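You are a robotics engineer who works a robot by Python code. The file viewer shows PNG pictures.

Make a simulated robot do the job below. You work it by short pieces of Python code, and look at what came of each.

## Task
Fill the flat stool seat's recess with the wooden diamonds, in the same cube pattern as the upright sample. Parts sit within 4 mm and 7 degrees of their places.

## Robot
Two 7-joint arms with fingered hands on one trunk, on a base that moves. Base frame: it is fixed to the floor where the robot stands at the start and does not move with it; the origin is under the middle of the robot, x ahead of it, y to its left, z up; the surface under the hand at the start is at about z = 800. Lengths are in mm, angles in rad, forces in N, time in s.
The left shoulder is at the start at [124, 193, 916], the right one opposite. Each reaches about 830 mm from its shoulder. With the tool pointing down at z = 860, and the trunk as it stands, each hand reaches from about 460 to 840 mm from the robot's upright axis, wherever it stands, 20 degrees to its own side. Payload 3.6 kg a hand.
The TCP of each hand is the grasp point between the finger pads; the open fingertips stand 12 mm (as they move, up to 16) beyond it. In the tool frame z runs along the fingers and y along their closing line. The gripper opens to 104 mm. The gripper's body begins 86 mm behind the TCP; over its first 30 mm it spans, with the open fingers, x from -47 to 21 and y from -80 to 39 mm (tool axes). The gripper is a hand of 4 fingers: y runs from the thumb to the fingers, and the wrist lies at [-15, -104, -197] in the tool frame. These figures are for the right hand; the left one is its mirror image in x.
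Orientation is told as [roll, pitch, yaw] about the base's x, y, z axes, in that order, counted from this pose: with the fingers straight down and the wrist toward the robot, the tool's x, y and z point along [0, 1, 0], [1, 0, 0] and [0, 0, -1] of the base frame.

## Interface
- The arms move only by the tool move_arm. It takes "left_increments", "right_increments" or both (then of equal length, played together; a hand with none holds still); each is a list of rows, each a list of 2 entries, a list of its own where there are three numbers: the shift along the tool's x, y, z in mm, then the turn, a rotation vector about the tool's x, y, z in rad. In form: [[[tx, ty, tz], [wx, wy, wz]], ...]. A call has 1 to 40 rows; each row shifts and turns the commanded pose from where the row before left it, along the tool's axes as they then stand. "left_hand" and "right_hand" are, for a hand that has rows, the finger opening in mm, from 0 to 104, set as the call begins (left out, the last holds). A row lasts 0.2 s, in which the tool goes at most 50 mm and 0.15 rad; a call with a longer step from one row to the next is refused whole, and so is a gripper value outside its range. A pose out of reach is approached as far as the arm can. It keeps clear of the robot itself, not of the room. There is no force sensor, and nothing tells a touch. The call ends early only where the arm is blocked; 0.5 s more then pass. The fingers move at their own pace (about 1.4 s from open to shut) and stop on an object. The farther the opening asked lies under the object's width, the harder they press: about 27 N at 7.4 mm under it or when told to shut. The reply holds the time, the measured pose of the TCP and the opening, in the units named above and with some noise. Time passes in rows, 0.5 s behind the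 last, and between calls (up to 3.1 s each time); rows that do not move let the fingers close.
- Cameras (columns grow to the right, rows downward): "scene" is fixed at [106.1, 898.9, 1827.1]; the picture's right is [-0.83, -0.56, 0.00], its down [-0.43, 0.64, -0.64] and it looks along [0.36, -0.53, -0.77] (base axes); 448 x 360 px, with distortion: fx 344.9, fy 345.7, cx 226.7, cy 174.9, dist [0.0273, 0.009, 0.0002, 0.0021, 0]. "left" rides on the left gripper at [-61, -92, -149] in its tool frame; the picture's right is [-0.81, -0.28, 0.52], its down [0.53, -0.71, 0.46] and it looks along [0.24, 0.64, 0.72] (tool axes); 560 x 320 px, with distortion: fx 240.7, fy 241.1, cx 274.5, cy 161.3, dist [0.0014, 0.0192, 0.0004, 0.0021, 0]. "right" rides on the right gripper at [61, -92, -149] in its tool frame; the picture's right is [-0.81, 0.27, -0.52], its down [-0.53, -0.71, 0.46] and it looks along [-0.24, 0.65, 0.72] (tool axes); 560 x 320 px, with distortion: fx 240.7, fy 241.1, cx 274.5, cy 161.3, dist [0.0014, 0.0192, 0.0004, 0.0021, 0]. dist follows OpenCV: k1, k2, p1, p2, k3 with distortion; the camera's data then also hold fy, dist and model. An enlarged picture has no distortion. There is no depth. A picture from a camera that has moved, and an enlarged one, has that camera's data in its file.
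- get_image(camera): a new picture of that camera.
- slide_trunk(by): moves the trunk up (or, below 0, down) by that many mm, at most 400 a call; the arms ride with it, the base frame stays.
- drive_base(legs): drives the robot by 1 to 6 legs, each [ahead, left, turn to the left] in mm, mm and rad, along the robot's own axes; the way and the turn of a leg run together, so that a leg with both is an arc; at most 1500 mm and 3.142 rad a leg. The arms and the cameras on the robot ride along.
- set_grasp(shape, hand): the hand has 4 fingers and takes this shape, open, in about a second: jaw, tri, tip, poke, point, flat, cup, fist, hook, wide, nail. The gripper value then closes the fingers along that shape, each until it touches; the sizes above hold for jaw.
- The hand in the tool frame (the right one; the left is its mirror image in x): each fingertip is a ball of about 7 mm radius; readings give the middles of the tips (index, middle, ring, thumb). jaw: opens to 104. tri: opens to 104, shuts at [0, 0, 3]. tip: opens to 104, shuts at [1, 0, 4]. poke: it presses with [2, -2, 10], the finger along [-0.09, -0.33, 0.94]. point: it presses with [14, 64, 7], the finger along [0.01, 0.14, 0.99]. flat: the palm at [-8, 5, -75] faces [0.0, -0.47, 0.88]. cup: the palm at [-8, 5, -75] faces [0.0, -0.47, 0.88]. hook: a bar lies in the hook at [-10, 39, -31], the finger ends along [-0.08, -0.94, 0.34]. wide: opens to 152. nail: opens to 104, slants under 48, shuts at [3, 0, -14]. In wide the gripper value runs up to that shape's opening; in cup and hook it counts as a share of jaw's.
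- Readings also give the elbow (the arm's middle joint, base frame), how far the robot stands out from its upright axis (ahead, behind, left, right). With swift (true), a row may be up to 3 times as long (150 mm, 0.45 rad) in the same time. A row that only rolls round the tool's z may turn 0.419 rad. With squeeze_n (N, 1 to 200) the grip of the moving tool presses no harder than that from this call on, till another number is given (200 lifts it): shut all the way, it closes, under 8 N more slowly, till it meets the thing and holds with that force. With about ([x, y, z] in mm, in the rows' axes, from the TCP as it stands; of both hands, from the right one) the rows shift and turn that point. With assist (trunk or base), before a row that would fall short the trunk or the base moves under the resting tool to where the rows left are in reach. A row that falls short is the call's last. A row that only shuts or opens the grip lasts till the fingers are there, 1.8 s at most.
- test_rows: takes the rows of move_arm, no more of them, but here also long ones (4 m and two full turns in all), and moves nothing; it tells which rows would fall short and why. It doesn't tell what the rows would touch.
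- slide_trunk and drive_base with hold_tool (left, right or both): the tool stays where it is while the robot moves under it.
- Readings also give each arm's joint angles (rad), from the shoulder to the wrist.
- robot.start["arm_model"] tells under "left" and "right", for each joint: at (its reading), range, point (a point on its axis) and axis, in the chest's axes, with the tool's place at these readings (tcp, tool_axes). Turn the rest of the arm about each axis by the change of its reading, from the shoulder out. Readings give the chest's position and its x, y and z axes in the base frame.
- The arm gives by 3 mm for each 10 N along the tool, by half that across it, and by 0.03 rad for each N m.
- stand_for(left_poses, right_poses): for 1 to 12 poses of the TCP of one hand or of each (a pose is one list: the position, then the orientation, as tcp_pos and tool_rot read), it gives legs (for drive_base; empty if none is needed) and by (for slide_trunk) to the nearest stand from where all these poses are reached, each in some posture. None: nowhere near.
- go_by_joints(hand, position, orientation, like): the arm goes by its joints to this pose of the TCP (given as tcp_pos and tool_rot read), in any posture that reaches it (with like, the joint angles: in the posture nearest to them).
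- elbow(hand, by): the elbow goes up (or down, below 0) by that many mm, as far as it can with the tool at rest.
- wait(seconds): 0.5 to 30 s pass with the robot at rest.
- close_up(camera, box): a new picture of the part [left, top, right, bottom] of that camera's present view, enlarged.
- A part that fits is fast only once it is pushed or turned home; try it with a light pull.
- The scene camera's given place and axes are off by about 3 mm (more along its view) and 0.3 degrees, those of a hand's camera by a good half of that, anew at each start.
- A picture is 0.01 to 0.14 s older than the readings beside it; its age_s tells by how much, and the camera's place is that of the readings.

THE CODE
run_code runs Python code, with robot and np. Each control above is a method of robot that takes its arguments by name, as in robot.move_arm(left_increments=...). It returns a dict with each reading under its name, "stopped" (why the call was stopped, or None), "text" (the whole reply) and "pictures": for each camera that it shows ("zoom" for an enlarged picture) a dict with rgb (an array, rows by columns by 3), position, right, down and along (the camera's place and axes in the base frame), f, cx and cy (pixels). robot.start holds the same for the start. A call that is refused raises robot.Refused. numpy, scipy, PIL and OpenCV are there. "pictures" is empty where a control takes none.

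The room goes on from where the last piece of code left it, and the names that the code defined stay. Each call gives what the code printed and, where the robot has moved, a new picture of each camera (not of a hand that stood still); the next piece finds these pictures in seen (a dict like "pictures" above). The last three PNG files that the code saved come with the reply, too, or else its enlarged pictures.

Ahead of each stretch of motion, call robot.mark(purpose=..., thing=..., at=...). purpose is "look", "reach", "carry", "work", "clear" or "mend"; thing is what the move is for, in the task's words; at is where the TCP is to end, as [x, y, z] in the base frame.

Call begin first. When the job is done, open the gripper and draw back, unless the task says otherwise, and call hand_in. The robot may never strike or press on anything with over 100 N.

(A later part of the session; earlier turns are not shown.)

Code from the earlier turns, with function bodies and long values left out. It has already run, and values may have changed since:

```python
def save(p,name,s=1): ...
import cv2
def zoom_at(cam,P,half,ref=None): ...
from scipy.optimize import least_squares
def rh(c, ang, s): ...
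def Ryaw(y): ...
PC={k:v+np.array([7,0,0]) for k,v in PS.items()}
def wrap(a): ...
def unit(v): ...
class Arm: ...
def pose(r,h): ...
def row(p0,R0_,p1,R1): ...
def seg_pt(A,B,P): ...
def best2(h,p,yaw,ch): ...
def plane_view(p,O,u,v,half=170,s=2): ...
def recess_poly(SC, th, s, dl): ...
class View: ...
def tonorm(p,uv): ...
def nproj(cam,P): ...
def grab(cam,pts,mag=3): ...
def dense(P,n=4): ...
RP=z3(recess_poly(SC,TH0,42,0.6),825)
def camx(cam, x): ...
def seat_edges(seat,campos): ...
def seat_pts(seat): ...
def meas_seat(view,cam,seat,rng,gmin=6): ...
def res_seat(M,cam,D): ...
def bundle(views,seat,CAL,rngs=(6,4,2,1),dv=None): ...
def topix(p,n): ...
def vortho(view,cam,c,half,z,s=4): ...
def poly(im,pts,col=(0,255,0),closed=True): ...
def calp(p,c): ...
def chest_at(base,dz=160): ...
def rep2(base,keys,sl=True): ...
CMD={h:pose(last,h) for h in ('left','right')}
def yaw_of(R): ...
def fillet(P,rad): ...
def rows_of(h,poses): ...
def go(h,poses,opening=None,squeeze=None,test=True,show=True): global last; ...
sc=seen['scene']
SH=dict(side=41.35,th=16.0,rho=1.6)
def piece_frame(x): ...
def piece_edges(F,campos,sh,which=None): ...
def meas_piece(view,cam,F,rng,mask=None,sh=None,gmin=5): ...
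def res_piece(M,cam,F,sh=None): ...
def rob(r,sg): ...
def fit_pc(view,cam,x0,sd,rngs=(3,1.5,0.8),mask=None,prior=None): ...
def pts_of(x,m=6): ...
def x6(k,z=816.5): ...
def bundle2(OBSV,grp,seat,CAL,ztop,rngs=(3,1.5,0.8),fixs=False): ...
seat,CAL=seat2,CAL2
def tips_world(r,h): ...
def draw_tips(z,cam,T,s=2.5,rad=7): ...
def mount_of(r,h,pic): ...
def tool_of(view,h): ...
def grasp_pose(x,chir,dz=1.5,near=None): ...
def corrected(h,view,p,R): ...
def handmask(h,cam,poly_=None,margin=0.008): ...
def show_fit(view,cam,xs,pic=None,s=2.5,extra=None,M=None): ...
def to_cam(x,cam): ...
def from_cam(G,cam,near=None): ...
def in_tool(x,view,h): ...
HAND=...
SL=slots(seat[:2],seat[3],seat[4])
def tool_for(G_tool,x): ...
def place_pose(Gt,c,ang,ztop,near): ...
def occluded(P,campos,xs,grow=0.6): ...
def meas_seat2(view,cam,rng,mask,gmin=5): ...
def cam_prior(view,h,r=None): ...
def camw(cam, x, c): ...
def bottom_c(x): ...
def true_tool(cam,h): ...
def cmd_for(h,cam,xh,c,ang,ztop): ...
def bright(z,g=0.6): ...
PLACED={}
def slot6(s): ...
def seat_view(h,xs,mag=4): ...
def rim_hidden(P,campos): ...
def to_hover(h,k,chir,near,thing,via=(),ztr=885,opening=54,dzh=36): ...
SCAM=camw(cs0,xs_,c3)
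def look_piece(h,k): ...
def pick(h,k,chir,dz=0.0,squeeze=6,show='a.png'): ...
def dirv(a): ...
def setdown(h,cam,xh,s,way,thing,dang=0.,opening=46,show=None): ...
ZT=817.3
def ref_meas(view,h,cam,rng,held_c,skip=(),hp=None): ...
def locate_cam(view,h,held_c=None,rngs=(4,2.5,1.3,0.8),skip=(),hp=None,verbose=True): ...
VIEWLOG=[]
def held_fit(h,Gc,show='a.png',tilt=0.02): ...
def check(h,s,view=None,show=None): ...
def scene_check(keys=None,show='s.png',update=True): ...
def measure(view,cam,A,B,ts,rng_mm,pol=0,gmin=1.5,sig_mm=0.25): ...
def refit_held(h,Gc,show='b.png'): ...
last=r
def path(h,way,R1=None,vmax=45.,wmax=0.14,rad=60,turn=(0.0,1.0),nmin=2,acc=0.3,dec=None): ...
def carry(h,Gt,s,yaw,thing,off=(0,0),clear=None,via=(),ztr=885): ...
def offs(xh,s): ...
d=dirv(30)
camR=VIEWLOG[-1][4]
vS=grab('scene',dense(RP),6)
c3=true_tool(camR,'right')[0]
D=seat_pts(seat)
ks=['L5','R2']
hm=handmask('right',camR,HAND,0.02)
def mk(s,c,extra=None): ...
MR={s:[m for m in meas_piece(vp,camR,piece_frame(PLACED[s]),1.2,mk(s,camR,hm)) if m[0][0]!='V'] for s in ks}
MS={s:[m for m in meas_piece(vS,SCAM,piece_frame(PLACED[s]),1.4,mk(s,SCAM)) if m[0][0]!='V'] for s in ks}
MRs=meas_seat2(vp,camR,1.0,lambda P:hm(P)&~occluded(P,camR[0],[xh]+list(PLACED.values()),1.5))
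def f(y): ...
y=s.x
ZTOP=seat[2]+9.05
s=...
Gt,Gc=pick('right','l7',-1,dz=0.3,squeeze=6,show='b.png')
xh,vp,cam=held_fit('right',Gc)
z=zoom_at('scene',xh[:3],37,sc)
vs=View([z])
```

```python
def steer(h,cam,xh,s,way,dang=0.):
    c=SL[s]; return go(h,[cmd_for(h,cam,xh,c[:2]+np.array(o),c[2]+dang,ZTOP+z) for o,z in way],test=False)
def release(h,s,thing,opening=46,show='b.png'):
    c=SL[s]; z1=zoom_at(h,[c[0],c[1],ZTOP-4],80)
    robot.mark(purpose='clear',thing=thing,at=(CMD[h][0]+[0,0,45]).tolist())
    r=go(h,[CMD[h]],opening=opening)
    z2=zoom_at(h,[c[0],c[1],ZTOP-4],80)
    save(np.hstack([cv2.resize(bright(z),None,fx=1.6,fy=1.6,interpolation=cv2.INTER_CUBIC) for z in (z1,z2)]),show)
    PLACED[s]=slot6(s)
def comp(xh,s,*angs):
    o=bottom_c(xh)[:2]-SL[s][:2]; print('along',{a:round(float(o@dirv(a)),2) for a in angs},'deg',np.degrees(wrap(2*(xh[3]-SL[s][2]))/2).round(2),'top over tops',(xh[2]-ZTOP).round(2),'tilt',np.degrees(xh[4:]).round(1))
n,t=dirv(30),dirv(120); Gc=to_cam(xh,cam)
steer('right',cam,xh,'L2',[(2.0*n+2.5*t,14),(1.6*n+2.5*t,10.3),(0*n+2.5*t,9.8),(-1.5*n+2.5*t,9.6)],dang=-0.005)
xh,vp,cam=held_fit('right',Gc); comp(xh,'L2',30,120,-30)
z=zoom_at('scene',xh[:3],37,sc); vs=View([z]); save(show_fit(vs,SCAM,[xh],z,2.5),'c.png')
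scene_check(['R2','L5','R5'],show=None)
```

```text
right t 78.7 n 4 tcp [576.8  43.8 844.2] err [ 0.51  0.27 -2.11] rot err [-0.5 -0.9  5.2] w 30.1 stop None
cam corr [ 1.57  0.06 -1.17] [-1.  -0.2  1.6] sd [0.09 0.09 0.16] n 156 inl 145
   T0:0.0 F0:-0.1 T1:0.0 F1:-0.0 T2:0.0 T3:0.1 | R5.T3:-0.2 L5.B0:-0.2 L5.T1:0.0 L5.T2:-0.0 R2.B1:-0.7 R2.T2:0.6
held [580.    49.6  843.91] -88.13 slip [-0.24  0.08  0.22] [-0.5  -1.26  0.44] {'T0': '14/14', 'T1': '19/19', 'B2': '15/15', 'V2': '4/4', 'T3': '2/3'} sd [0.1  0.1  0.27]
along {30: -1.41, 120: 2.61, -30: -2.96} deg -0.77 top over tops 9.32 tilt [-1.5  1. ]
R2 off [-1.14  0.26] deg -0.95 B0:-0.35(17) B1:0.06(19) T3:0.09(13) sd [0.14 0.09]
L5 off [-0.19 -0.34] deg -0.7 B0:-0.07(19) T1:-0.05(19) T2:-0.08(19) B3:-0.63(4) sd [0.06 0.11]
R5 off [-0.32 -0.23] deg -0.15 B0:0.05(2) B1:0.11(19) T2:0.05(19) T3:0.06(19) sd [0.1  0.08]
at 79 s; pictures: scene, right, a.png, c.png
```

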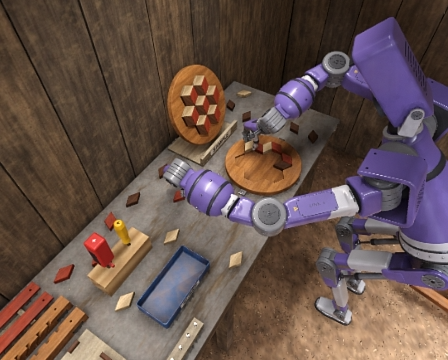

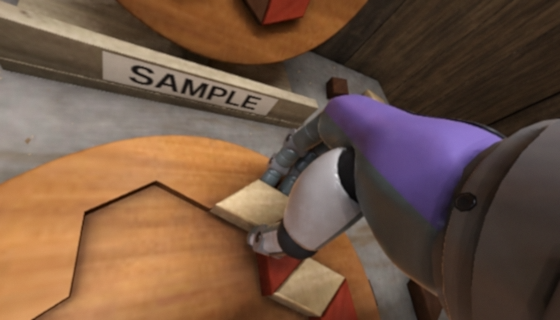

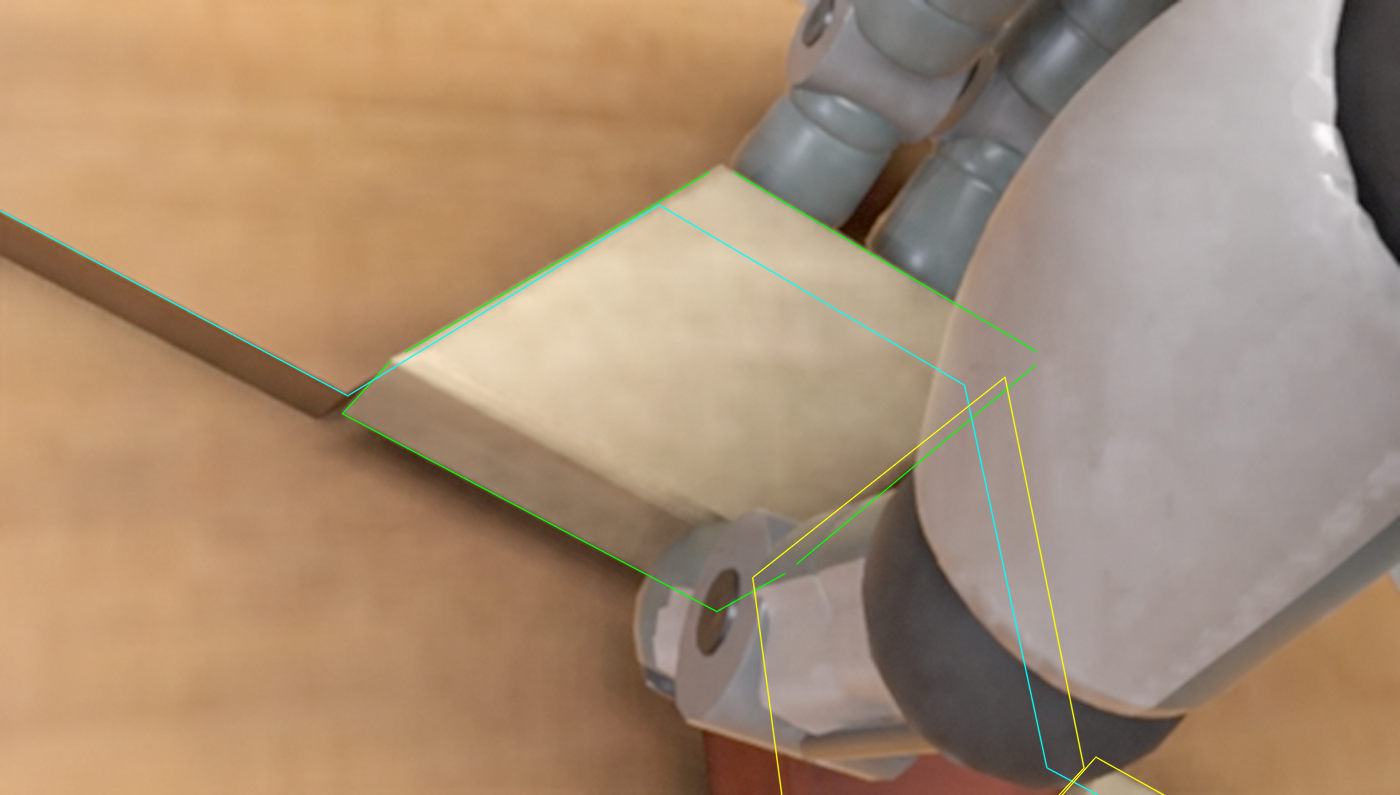

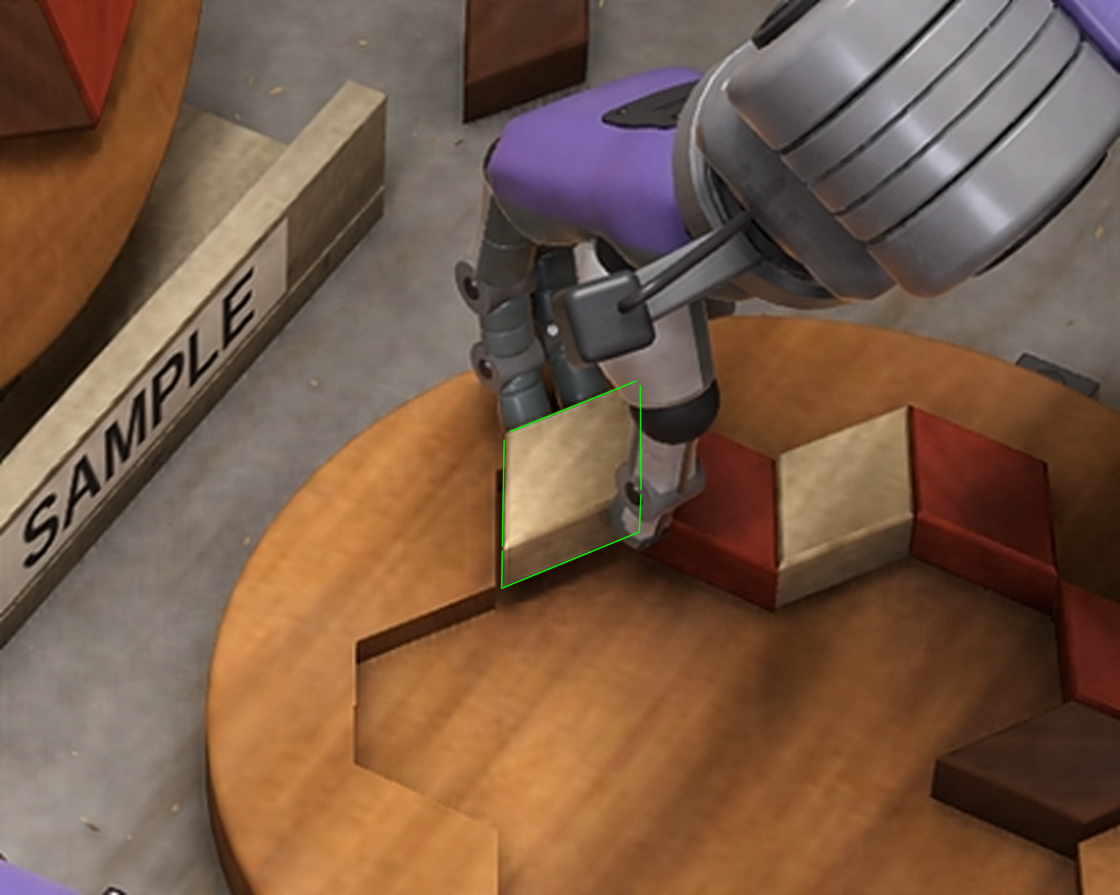

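```python
steer('right',cam,xh,'L2',[(-1.2*n+2.4*t,4.8),(-0.8*n+0.2*t,3.2),(-0.6*n-2.0*t,2.9)],dang=-0.004)
release('right','L2','light wooden diamond')
print(PC['d6'],PC['d7'])
p,R=grasp_pose(x6('d7',ZT),+1,near=np.radians(-122)); p0=CMD['right'][0]
P=path('right',[[p0[0],p0[1],885],[p[0],p[1],885],[p[0],p[1],ZT+36]],R,rad=45,turn=(0.08,0.92))
print(len(P),robot.test_rows(right_increments=rows_of('right',P))['text'])
```

```text
right t 79.7 n 3 tcp [580.3  41.5 840.2] err [0.8  1.43 0.32] rot err [ 0.9 -0.5  3.7] w 30.1 stop None
right t 81.2 n 1 tcp [581.1  40.  839.3] err [ 1.6  -0.07 -0.58] rot err [ 0.4 -1.4  3.7] w 47.2 stop None
[ 491.801 -174.331   -0.645] [ 402.089 -170.791   -1.095]
19 every row is in reach
right fingertips at the last pose, as now bent (base frame): [[397.0, -203.0, 849.0], [382.0, -193.0, 849.0], [389.0, -153.0, 909.0], [424.0, -147.0, 850.0]]
at 81 s; pictures: scene, right, b.png
```

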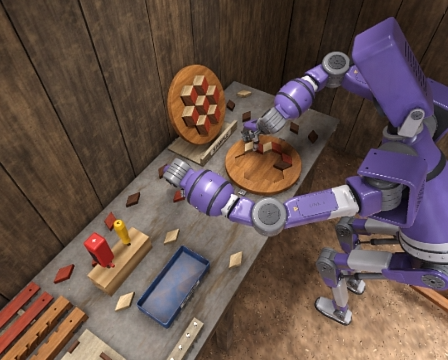

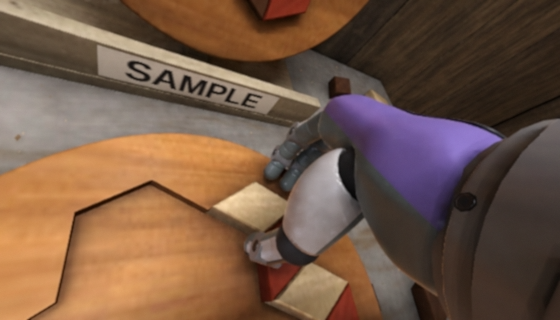

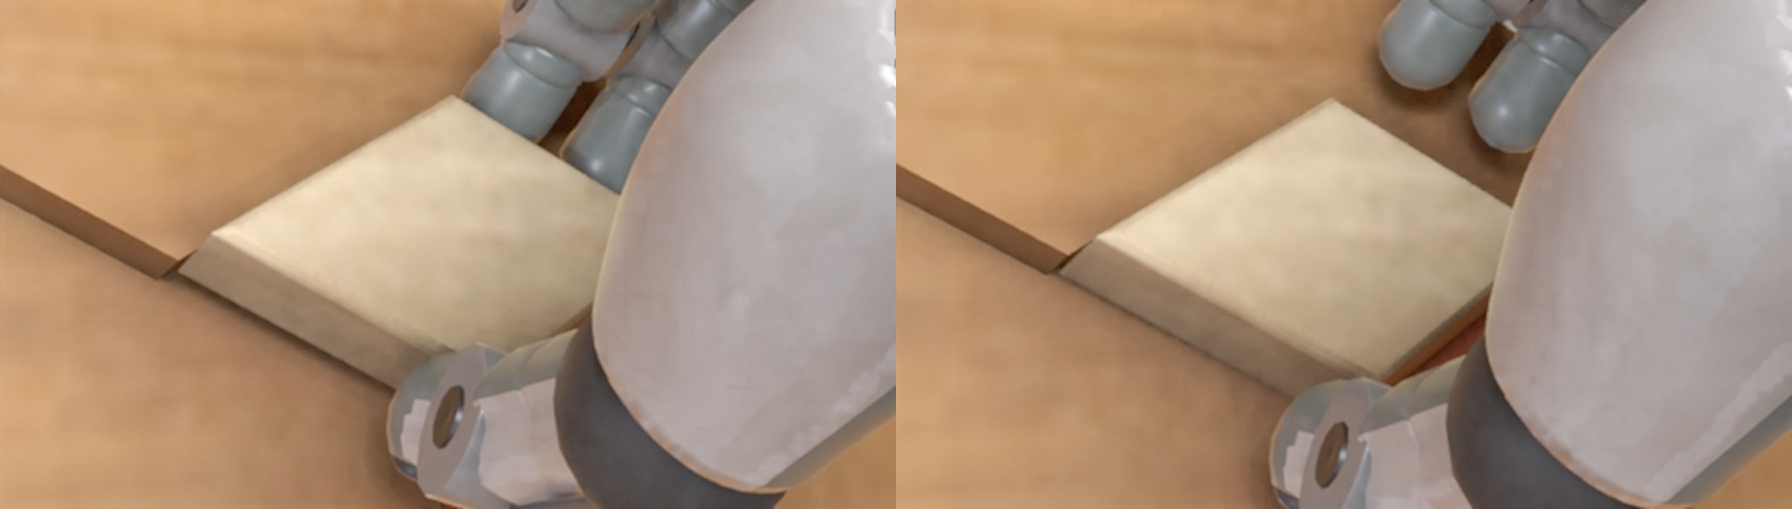

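```python
def to_hover(h,k,chir,near,thing,via=(),ztr=885,opening=54,dzh=36,turn=(0.08,0.92)):
    p,R=grasp_pose(x6(k,ZT),chir,near=np.radians(near)); p0=CMD[h][0]
    robot.mark(purpose='reach',thing=thing,at=p.tolist())
    return go(h,path(h,[[p0[0],p0[1],max(ztr,p0[2]+1)]]+list(via)+[[p[0],p[1],ztr],[p[0],p[1],ZT+dzh]],R,rad=45,turn=turn,acc=0.25,dec=0.33),opening=opening)
ZT=817.8
r=to_hover('right','d7',+1,-122,'dark wooden diamond'); print(r['right_joint angles'],r['right_elbow'])
scene_check()
def pick(h,k,chir,dz=0.3,squeeze=6,show='a.png',thing=None):
    x,v,cam,z=look_piece(h,k); pt,Rt=true_tool(cam,h)
    p,R=grasp_pose(x,chir,dz=dz,near=yaw_of(CMD[h][1])); pc=p+CMD[h][0]-pt; Rc=Ryaw(yaw_of(R)+wrap(yaw_of(CMD[h][1])-yaw_of(Rt)))
    assert np.linalg.norm((pc-CMD[h][0])[:2])<8
    robot.mark(purpose='reach',thing={'r':'red','d':'dark','l':'light'}[k[0]]+' wooden diamond',at=p.tolist())
    go(h,path(h,[[pc[0],pc[1],pc[2]+20],pc],Rc,vmax=16,rad=12,turn=(0,0.6),nmin=4))
    r=go(h,[CMD[h]],opening=0,squeeze=squeeze); print(r[h+'_fingertips'])
    vg=grab(h,pts_of(x),6); cam=cam_prior(vg,h)
    xg,info,sd,M=fit_pc(vg,cam,x,[2,2,.6,.1,.004,.004],rngs=(3,1.5,0.7),mask=handmask(h,cam))
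    pt,Rt=true_tool(cam,h); o,Rp=piece_frame(xg); Gt=(Rt.T@(o-pt),Rt.T@Rp); print('held',xg[:3].round(2),np.degrees(xg[3]).round(2),info,'in tool',Gt[0].round(2))
    z=zoom_at(h,xg[:3]-[0,0,6],80,vg.pics[-1]); z['rgb']=bright(z); save(show_fit(vg,cam,[xg],z,1.6),show)
    return Gt,to_cam(xg,cam)
Gt,Gc=pick('left','r1',-1,dz=0.3,show='b.png')
p,R=place_pose(Gt,SL['R6'][:2],SL['R6'][2],ZTOP+20,np.radians(32)); p0=CMD['left'][0]
P=path('left',[[p0[0],p0[1],885],[p[0],p[1],885],p],R,rad=45,turn=(0.08,0.9))
print(robot.test_rows(left_increments=rows_of('left',P))['text'])
```

```text
right t 85.4 n 19 tcp [ 407.2 -172.9  852.3] err [ 1.33  0.32 -1.5 ] rot err [-1.3 -3.9  3. ] w 52.8 stop None
[2.505, 0.52, -2.096, 1.958, -1.215, 1.759, 0.297] [353.5, -323.3, 1163.7]
R7 off [-0.42 -0.35] deg -0.28 B0:0.01(14) T2:-0.03(19) T3:-0.01(19) sd [0.08 0.11]
R5 off [-0.32 -0.33] deg -0.05 B0:-0.43(2) B1:0.05(19) T2:0.01(19) T3:0.06(19) sd [0.1  0.08]
L5 off [-0.54 -0.47] deg 0.03 B0:-0.08(18) T1:-0.03(19) T2:-0.07(19) B3:-0.42(2) sd [0.06 0.11]
R2 off [-1.57  0.13] deg -0.55 B0:0.12(19) B1:0.08(19) T3:0.07(19) sd [0.1  0.08]
D7 off [-0.59 -0.05] deg 0.19 B0:-0.04(19) T2:-0.05(19) T3:-0.00(19) sd [0.1  0.08]
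L2 off [ 0.02 -0.54] deg -0.17 B0:-0.12(19) T1:-0.10(19) T2:-0.09(19) B3:-0.22(2) sd [0.08 0.14]
r1 seen [669.05 381.57 816.46] -93.99 vs map [1.6 0.3] {'T0': '19/19', 'V0': '4/4', 'T1': '8/8', 'B2': '7/7', 'B3': '19/19'}
left t 86.5 n 4 tcp [665.8 378.1 816.5] err [ 0.17 -0.62  0.69] rot err [ 0.8 -0.6  3.1] w 53.7 stop None
left t 88.0 n 1 tcp [665.7 378.6 816.7] err [ 0.07 -0.12  0.89] rot err [ 1.7 -1.1  3.1] w 32.0 stop None
[[-7.9, 21.8, 3.1], [9.4, 21.6, 3.6], [24.5, -7.4, -56.6], [-1.0, -25.3, 3.2]]
held [667.99 382.54 816.52] -93.78 {'T0': '18/18', 'V0': '4/4', 'B3': '19/19'} in tool [ 4.98 -0.3   0.33]
every row is in reach
left fingertips at the last pose, as now bent (base frame): [[448.0, 95.0, 852.0], [439.0, 110.0, 852.0], [406.0, 107.0, 913.0], [404.0, 77.0, 853.0]]
at 88 s; pictures: scene, right, left, s.png, b.png
```

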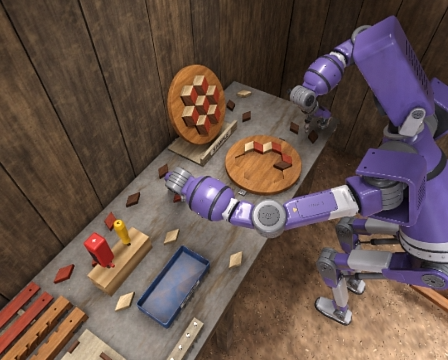

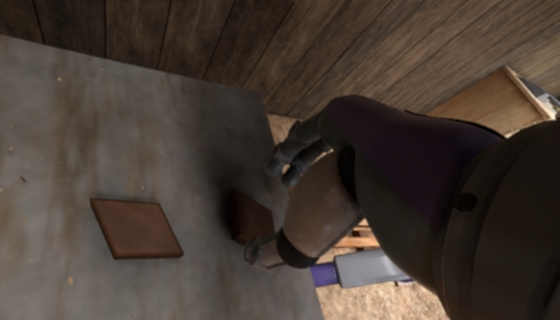

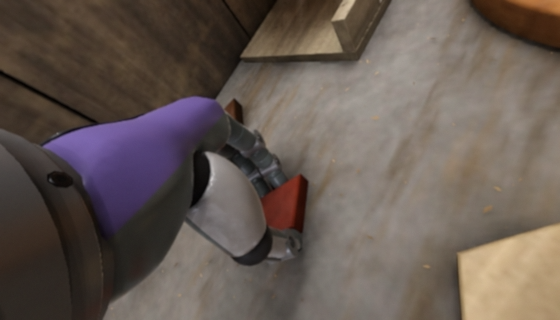

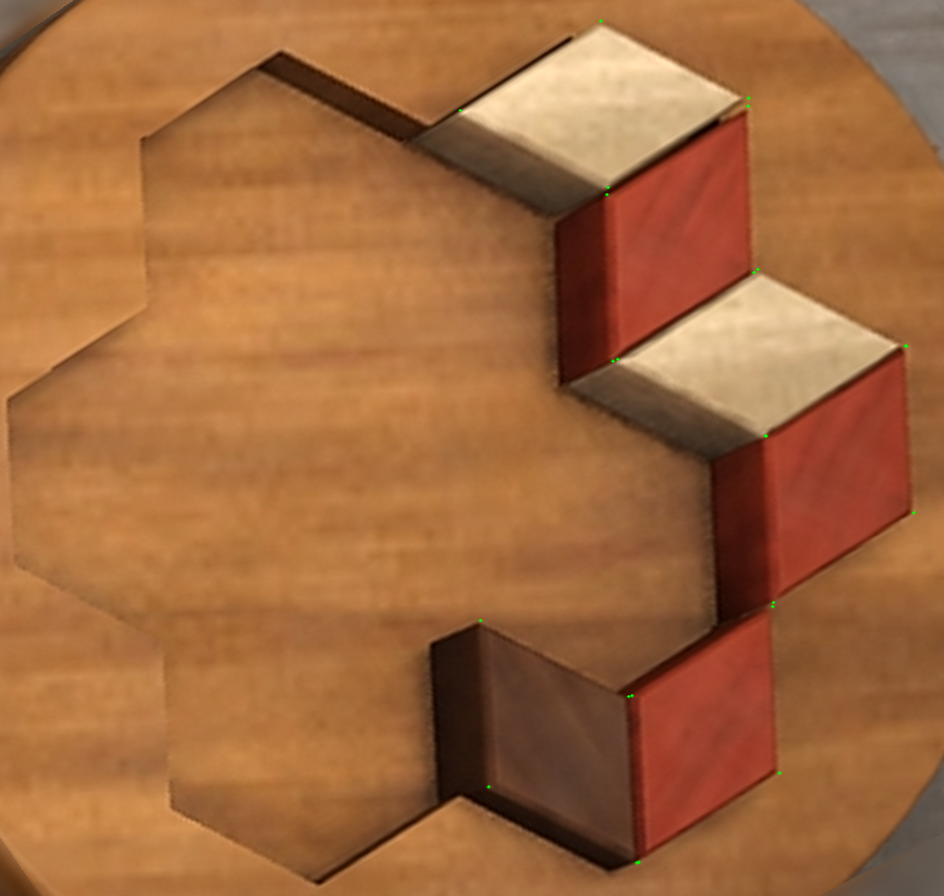

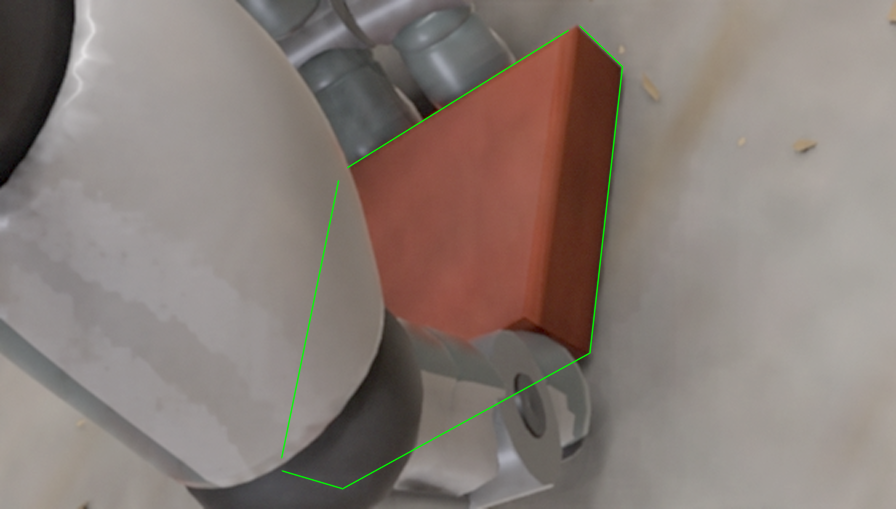

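```python
carry('left',Gt,'R6',32,'red wooden diamond',off=2*dirv(60),clear=ZTOP+SH['th']+2.5); print(last['left_elbow'])
xh,vp,cam=held_fit('left',Gc); comp(xh,'R6',90,30)
```

```text
left t 91.5 n 15 tcp [426.7  92.3 854.5] err [ 1.   -0.61  0.88] rot err [ 0.8  0.5 -1. ] w 31.4 stop None
[[-9.0, 22.2, 4.5], [9.0, 20.9, 3.8], [24.4, -3.6, -67.0], [-1.3, -24.8, 3.3]] [2.18, 0.562, -1.7, 2.353, 1.031, -1.929, 2.297]
[364.3, 335.3, 1082.6]
cam corr [-1.19 -1.61  2.24] [ 1.4  1.1 -1.8] sd [0.09 0.07 0.2 ] n 386 inl 351
   T0:0.1 F0:-0.1 T1:0.0 F1:-0.1 T2:0.0 F2:-0.1 T3:0.1 | R7.T0:0.1 R7.T1:0.1 R5.T0:0.1 R5.T1:-0.1 R5.T3:0.0 L5.B0:0.0 L5.T2:-0.1 L5.T3:-0.1 R2.T0:-0.0 R2.T1:0.0 D7.T0:-0.4 D7.T1:-0.1 D7.T3:-0.1 L2.B0:0.1 L2.T2:0.6 L2.T3:0.2
held [423.42  93.42 855.99] -26.22 slip [ 0.49 -0.59 -0.05] [ 1.31 -0.36 -0.14] {'T0': '18/18', 'V0': '4/4', 'B2': '1/1', 'B3': '19/19'} sd [0.23 0.2  0.34]
along {90: -1.89, 30: 0.38} deg 1.13 top over tops 21.4 tilt [-0.3 -0.1]
at 92 s; pictures: scene, left, a.png
```

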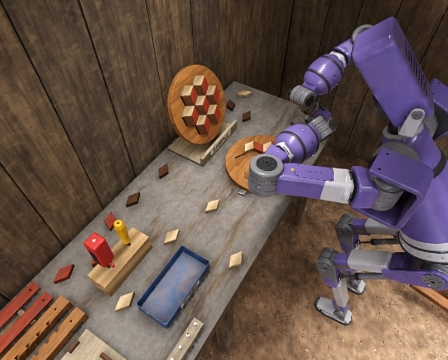

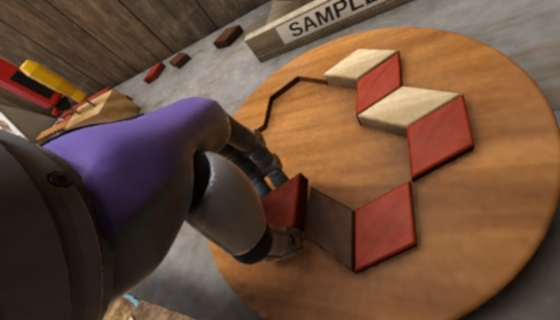

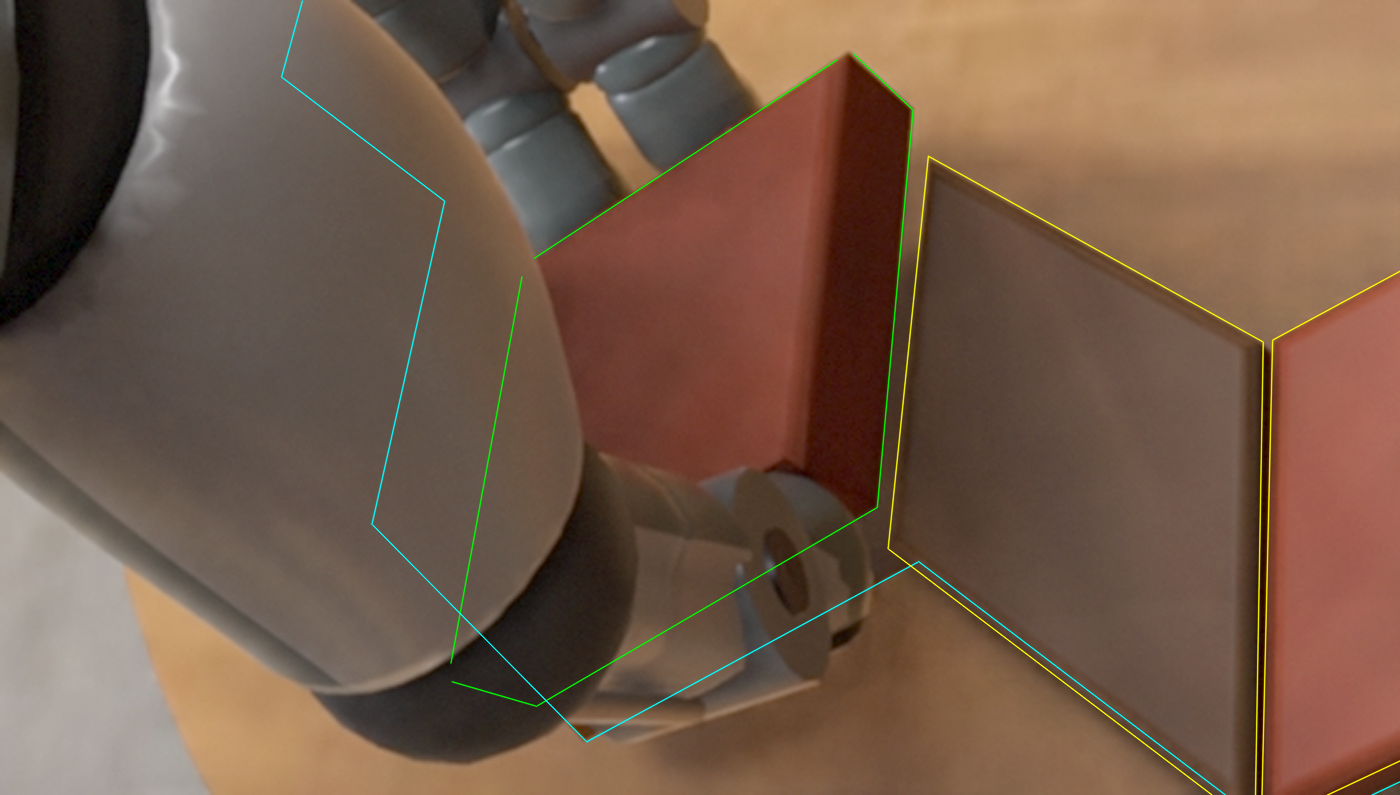

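```python
def sep(A,B):
    best=-1e9
    for P,Q in ((A,B),(B,A)):
        d=unit(np.roll(P,-1,0)-P); n=np.c_[d[:,1],-d[:,0]]
        best=max(best,np.max(np.min(Q@n.T,0)-(P*n).sum(1)))
    return best
def rim_blocks():
    out=[]; s=seat[4]; e1=s*np.sqrt(3)*dirv(30); e2=s*np.sqrt(3)*dirv(90)
    for i in range(-2,3):
        for j in range(-2,3):
            if max(abs(i),abs(j),abs(i+j))==2: out.append(seat[:2]+i*e1+j*e2+np.array([(s-0.07)*dirv(60*k) for k in range(6)]))
    return out
RB=rim_blocks()
def clearance(s,o,dang=0,rim=True,detail=False):
    A=rh(SL[s][:2]+o,SL[s][2]+dang,SH['side']); d={}
    for k,x in PLACED.items():
        if k!=s and np.linalg.norm(x[:2]-SL[s][:2])<80: d[k]=sep(A,rh(x[:2],x[3],SH['side']))
    if rim: d['rim']=min(sep(A,B) for B in RB)
    return {k:round(float(v),2) for k,v in d.items() if v<4} if detail else min(d.values())
def entry(s,want=1.6,rim=True,lim=4.5):
    best=None
    for a in np.arange(-lim,lim+.01,0.25):
        for b in np.arange(-lim,lim+.01,0.25):
            o=np.array([a,b]); sc_=min(clearance(s,o,rim=rim),want)-0.04*np.linalg.norm(o)
            if best is None or sc_>best[0]: best=(sc_,o)
    print('entry',best[1],clearance(s,best[1],rim=rim,detail=True)); return best[1]
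o=entry('R6')
fin=-1.9*dirv(60)+[0,0]
steer('left',cam,xh,'R6',[(o,19),(o,17),(o,11),(o*0.9,5),(0*o,3.4),(fin,3.0)])
release('left','R6','red wooden diamond')
r=to_hover('left','l1',+1,21,'light wooden diamond')
scene_check(['R6','D7','R7'])
```

```text
entry [2.  1.5] {'D7': 1.79, 'rim': 1.61}
left t 93.1 n 6 tcp [423.9  92.2 836.4] err [ 0.75 -0.79  1.18] rot err [ 3.6 -0.1  0.8] w 31.8 stop None
left t 94.6 n 1 tcp [424.7  91.1 836.3] err [ 1.55 -1.89  1.08] rot err [-0.2  2.2 -2.2] w 46.3 stop None
left t 97.2 n 11 tcp [539.6 357.5 854.8] err [-0.6   0.25  1.  ] rot err [0.6 6.7 0.9] w 52.3 stop None
R6 off [ 0.16 -1.24] deg -0.31 B0:-0.05(19) B1:0.01(17) T2:-0.02(19) sd [0.08 0.1 ]
D7 off [-0.07 -0.54] deg -0.22 T2:0.01(19) T3:0.01(19) sd [0.11 0.1 ]
R7 off [-0.39 -0.39] deg -0.31 B0:0.01(14) T2:-0.00(19) T3:-0.02(19) sd [0.08 0.11]
at 97 s; pictures: scene, left, b.png, s.png
```

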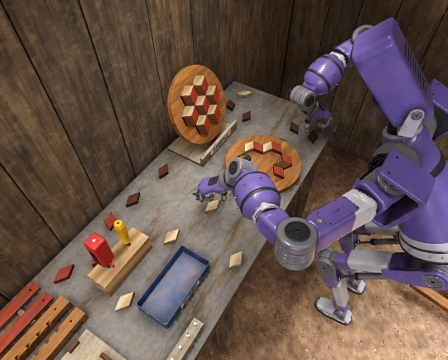

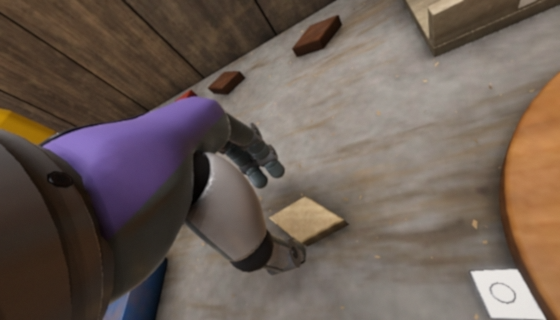

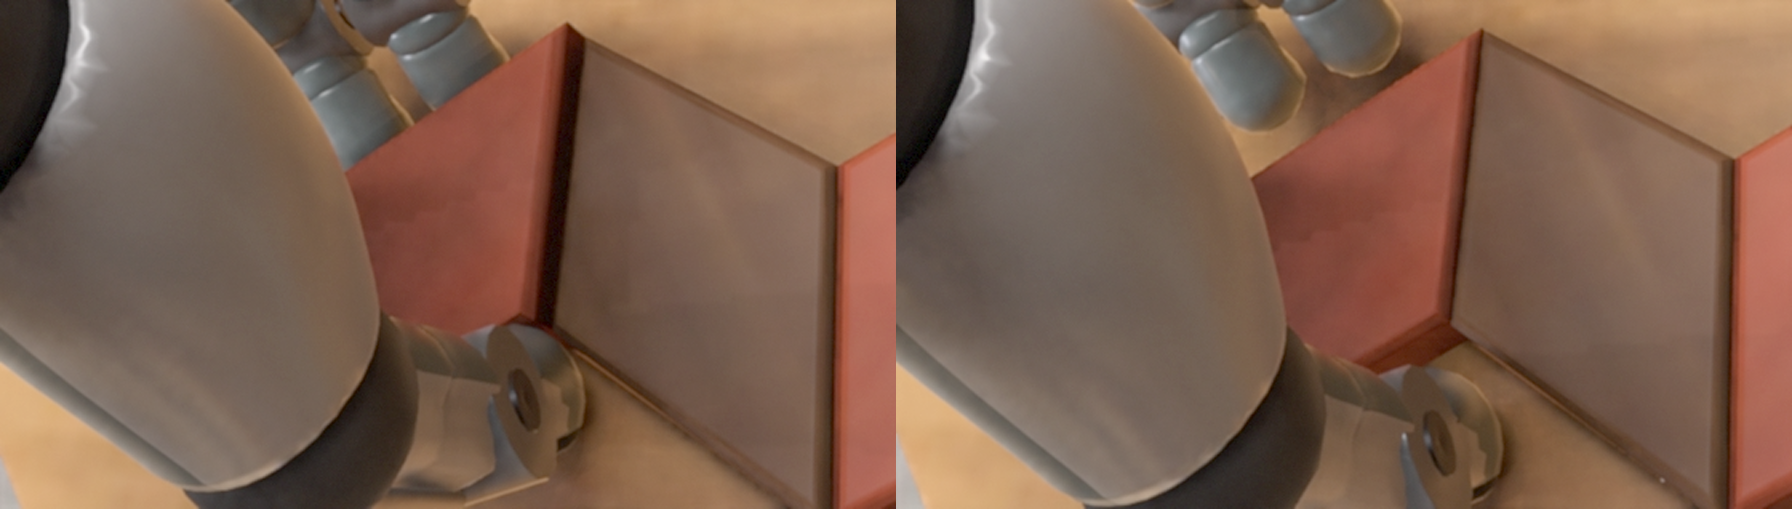

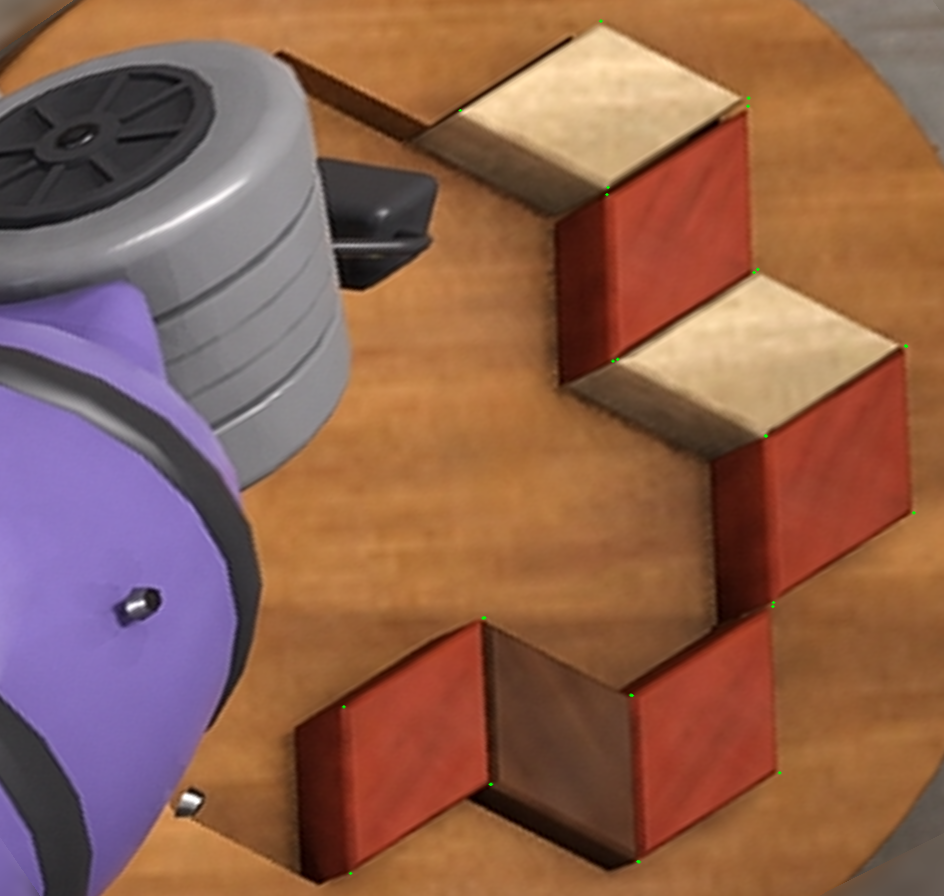

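```python
last_r=last
Gt,Gc=pick('right','d7',+1,dz=0.3,show='b.png')
carry('right',Gt,'D6',-28,'dark wooden diamond',off=1.0*dirv(90)+3*dirv(0),clear=ZTOP+SH['th']+5)
xh,vp,cam=held_fit('right',Gc); comp(xh,'D6',90,0,150)
```

```text
d7 seen [ 400.37 -169.15  817.92] -63.01 vs map [-1.7  1.6] {'B0': '12/12', 'V0': '4/4', 'B1': '6/6', 'T2': '8/8', 'T3': '19/19'}
right t 98.5 n 4 tcp [ 402.8 -172.4  818.8] err [ 0.1  -0.15 -0.48] rot err [ 1.2 -5.5  2.4] w 52.8 stop None
right t 100.0 n 1 tcp [ 402.8 -172.3  818.9] err [ 0.1  -0.05 -0.38] rot err [ 1.2 -5.5  2.4] w 32.4 stop None
[[8.5, 22.9, 3.9], [-9.4, 23.0, 4.2], [-25.4, -6.5, -57.0], [0.1, -25.0, 3.1]]
held [ 399.4  -169.5   818.07] -63.26 {'B0': '12/12', 'V0': '4/4', 'B1': '1/1', 'T3': '19/19'} in tool [-5.55  0.16  0.71]
right t 104.7 n 21 tcp [426.  136.9 854.9] err [ 0.5  -0.89 -1.59] rot err [3.6 0.4 0. ] w 31.5 stop None
[[9.1, 22.4, 4.1], [-7.9, 21.4, 3.7], [-25.1, -5.4, -65.3], [0.1, -25.0, 3.1]] [2.255, -0.187, -1.73, 1.71, -1.958, 1.843, -0.803]
cam corr [0.78 0.7  0.63] [ 1.1 -1.6 -0.3] sd [0.16 0.12 0.17] n 213 inl 208
   T0:0.0 F0:-0.2 T1:0.1 F1:-0.0 T2:0.0 T3:0.1 F3:-0.0 T4:0.0 T5:0.0 T6:-0.0 | R7.T2:-0.0 D7.T2:0.2 L2.B0:-0.0 L2.T2:0.1 L2.T3:-0.2
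held [423.38 134.51 854.07] 32.3 slip [-0.    0.89  0.14] [-0.34  1.33  0.19] {'B0': '19/19', 'V0': '4/4', 'B1': '1/1', 'T3': '18/19'} sd [0.23 0.19 0.34]
along {90: 3.08, 0: 3.34, 150: -1.35} deg -0.34 top over tops 19.48 tilt [1.3 0.1]
at 105 s; pictures: scene, right, b.png, a.png
```

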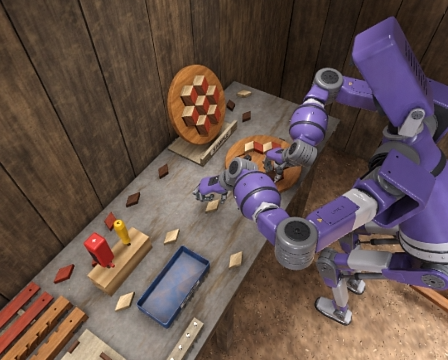

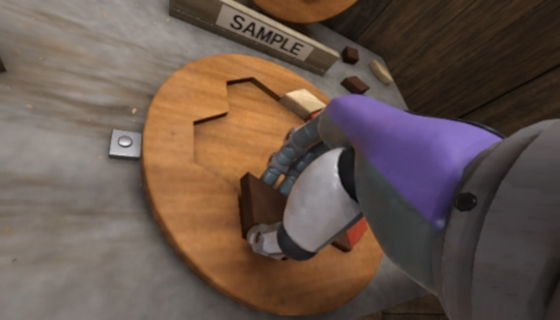

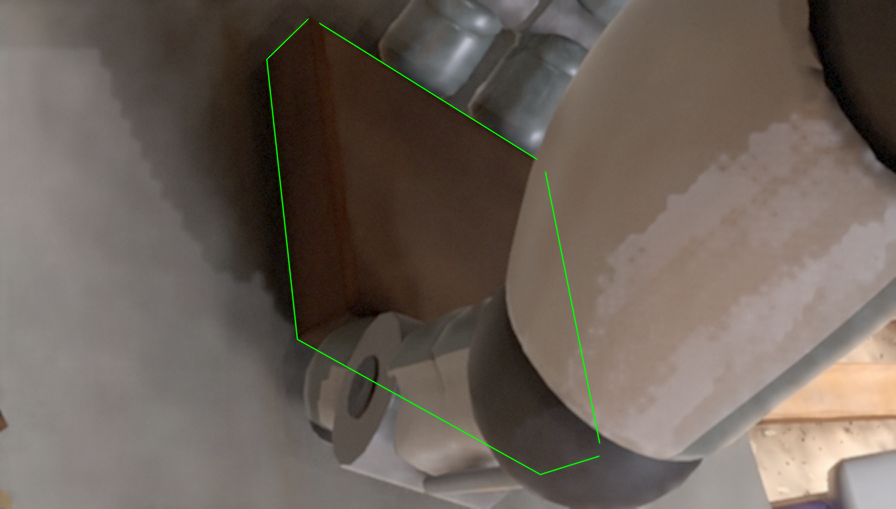

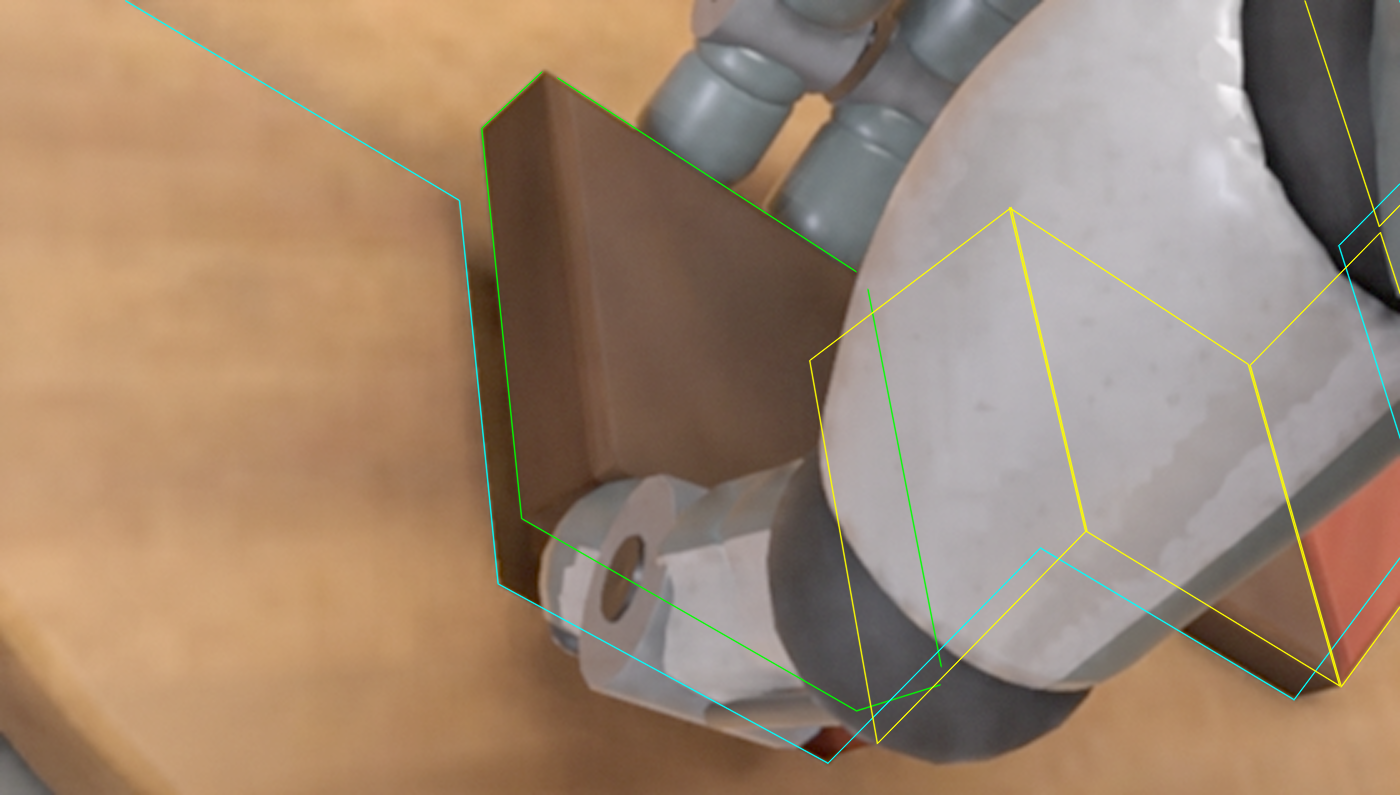

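```python
n,t=dirv(90),dirv(0); Gc=to_cam(xh,cam)
steer('right',cam,xh,'D6',[(1.2*n+2.6*t,16.5),(0.6*n+2.3*t,12),(-1.2*n+2.0*t,10)])
xh,vp,cam=held_fit('right',Gc); comp(xh,'D6',90,0,150)
print(clearance('D6',bottom_c(xh)[:2]-SL['D6'][:2],wrap(2*(xh[3]-SL['D6'][2]))/2,detail=True))
```

```text
right t 105.7 n 3 tcp [425.  134.5 845.5] err [ 0.66  1.03 -1.5 ] rot err [0.5 0.9 1.1] w 31.0 stop None
cam corr [ 1.8   0.46 -0.27] [ 3.3 -1.3  1.2] sd [0.16 0.12 0.17] n 217 inl 215
   T0:0.0 F0:-0.3 T1:0.1 F1:-0.1 T2:0.0 T3:0.1 F3:-0.0 T4:0.1 T5:0.0 T6:-0.0 | R7.T2:-0.0 R2.T0:-0.1 D7.T2:0.3 L2.B0:-0.1 L2.B1:-0.4 L2.T2:0.2 L2.T3:-0.1
held [422.57 131.05 845.34] 32.65 slip [-0.19  0.05  0.14] [-0.15  0.23 -0.05] {'B0': '18/18', 'V0': '4/4', 'B1': '1/1', 'T3': '17/19'} sd [0.23 0.18 0.34]
along {90: -0.28, 0: 2.39, 150: -2.21} deg 0.01 top over tops 10.75 tilt [1.5 0. ]
{'R6': 1.26, 'rim': 0.57}
at 106 s; pictures: scene, right, a.png
```

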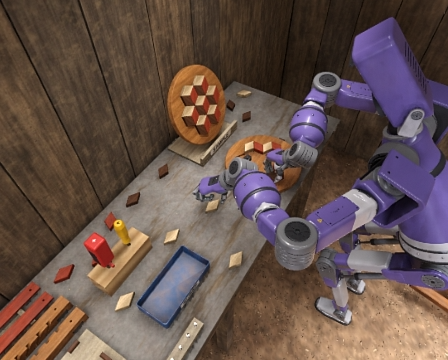

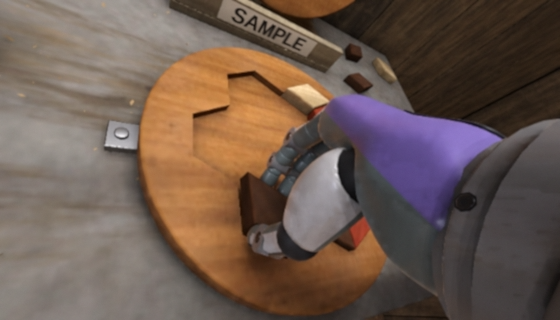

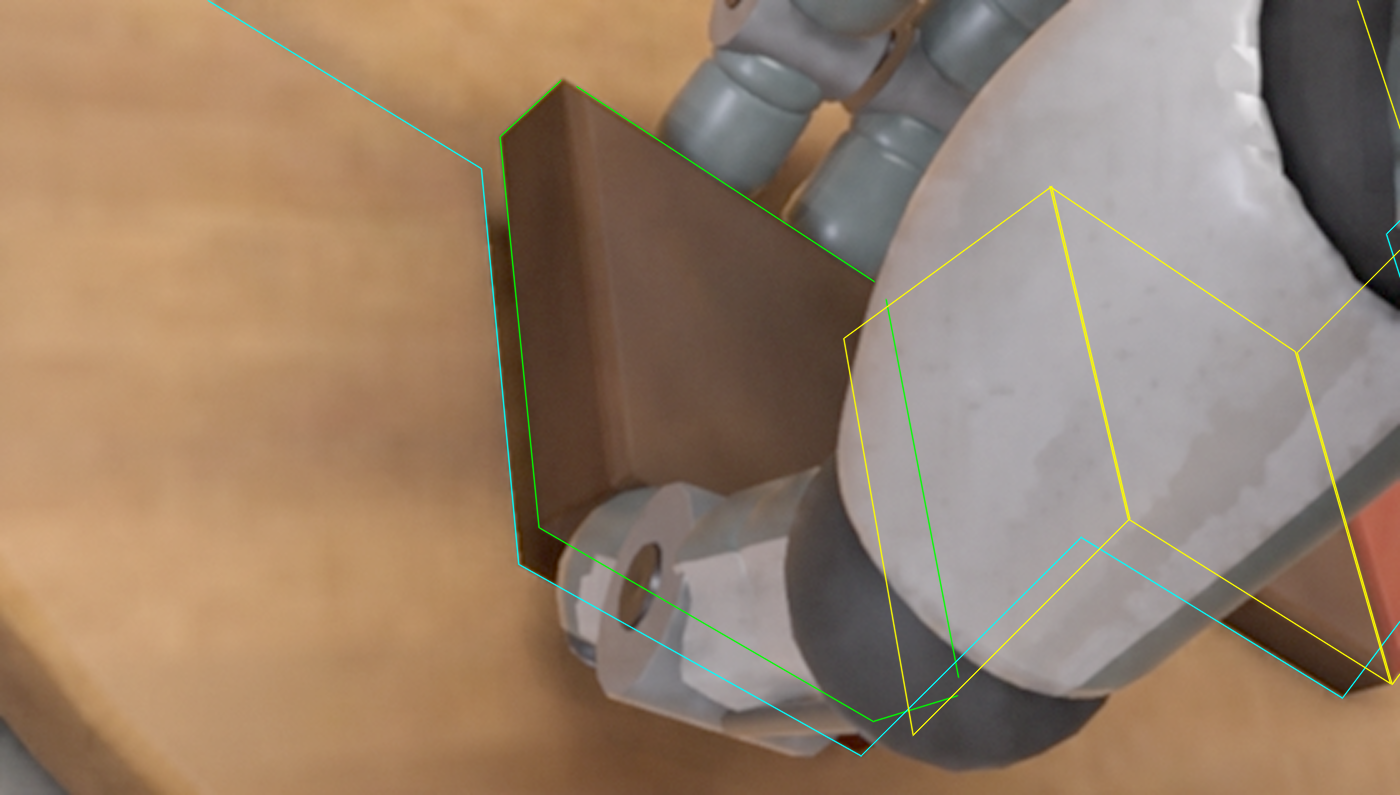

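```python
steer('right',cam,xh,'D6',[(-1.1*n+1.8*t,8.5),(-1.0*n+1.5*t,4.6),(-0.3*n-0.3*t,3.1),(0.3*n-1.8*t,2.7)])
release('right','D6','dark wooden diamond')
r=to_hover('right','d6',+1,-96,'dark wooden diamond')
Gt,Gc=pick('left','l1',+1,dz=0.3,show='c.png')
carry('left',Gt,'L3',32,'light wooden diamond',off=1.5*dirv(-30)+2*dirv(-120),clear=seat[2]+SH['th']+4)
xh,vp,cam=held_fit('left',Gc); comp(xh,'L3',30,-30)
```

```text
right t 106.9 n 4 tcp [420.6 135.8 839.6] err [0.47 1.94 0.65] rot err [ 1.3 -1.8  1.3] w 30.4 stop None
right t 108.4 n 1 tcp [419.9 133.4 837.7] err [-0.23 -0.46 -1.25] rot err [ 2.2 -0.   1.2] w 44.9 stop None
right t 111.6 n 14 tcp [ 496.4 -173.9  853.7] err [ 0.13  0.98 -0.1 ] rot err [-0.5  4.1  0.1] w 51.9 stop None
l1 seen [541.83 353.73 817.55] 80.8 vs map [0.  0.7] {'T0': '17/17', 'B1': '18/19', 'V1': '0/2', 'T2': '19/19', 'V2': '4/4', 'T3': '19/19'}
left t 112.9 n 4 tcp [541.1 360.3 819.7] err [0.44 0.25 2.32] rot err [0.8 3.5 0.9] w 52.3 stop None
left t 114.6 n 1 tcp [541.  360.4 819.9] err [0.34 0.35 2.52] rot err [0.8 3.5 0.9] w 29.9 stop None
[[-9.3, 22.7, 4.2], [8.7, 21.9, 4.4], [25.3, -6.8, -59.7], [0.3, -25.3, 3.6]]
held [541.96 353.73 818.87] 80.55 {'B1': '15/15', 'T2': '19/19', 'V2': '4/4', 'T3': '13/13'} in tool [-5.74 -1.07 -0.06]
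left t 116.8 n 9 tcp [513.5 155.9 846.8] err [ 1.22 -1.29  1.12] rot err [ 5.  -0.3  2.1] w 29.2 stop None
[[-9.3, 22.7, 4.2], [8.7, 21.9, 4.4], [26.1, -6.0, -65.9], [0.3, -25.3, 3.6]] [2.368, 0.719, -1.934, 2.126, 0.991, -1.573, 2.033]
cam corr [ 0.24 -1.96  2.09] [-0.4  0.3  1.4] sd [0.15 0.1  0.14] n 253 inl 227
   T0:0.0 F0:-0.1 T1:0.1 F1:-0.1 T2:0.1 F2:-0.0 T5:-0.0 F5:-0.1 | L5.B0:0.1 L5.T3:0.0 R2.T0:0.1 R2.B1:-0.1 R2.T3:0.1 L2.B0:0.6 L2.T2:-0.1 L2.T3:0.0 D6.T0:-0.4 D6.B3:-0.5
held [516.23 149.09 847.44] 92.49 slip [ 0.57  0.77 -0.6 ] [-0.36 -2.    0.51] {'B1': '15/15', 'T2': '19/19', 'V2': '4/4', 'T3': '13/13'} sd [0.11 0.12 0.32]
along {30: -1.31, -30: 4.41} deg -0.15 top over tops 12.85 tilt [-1.7  0.4]
at 117 s; pictures: scene, right, left, b.png, c.png, a.png
```

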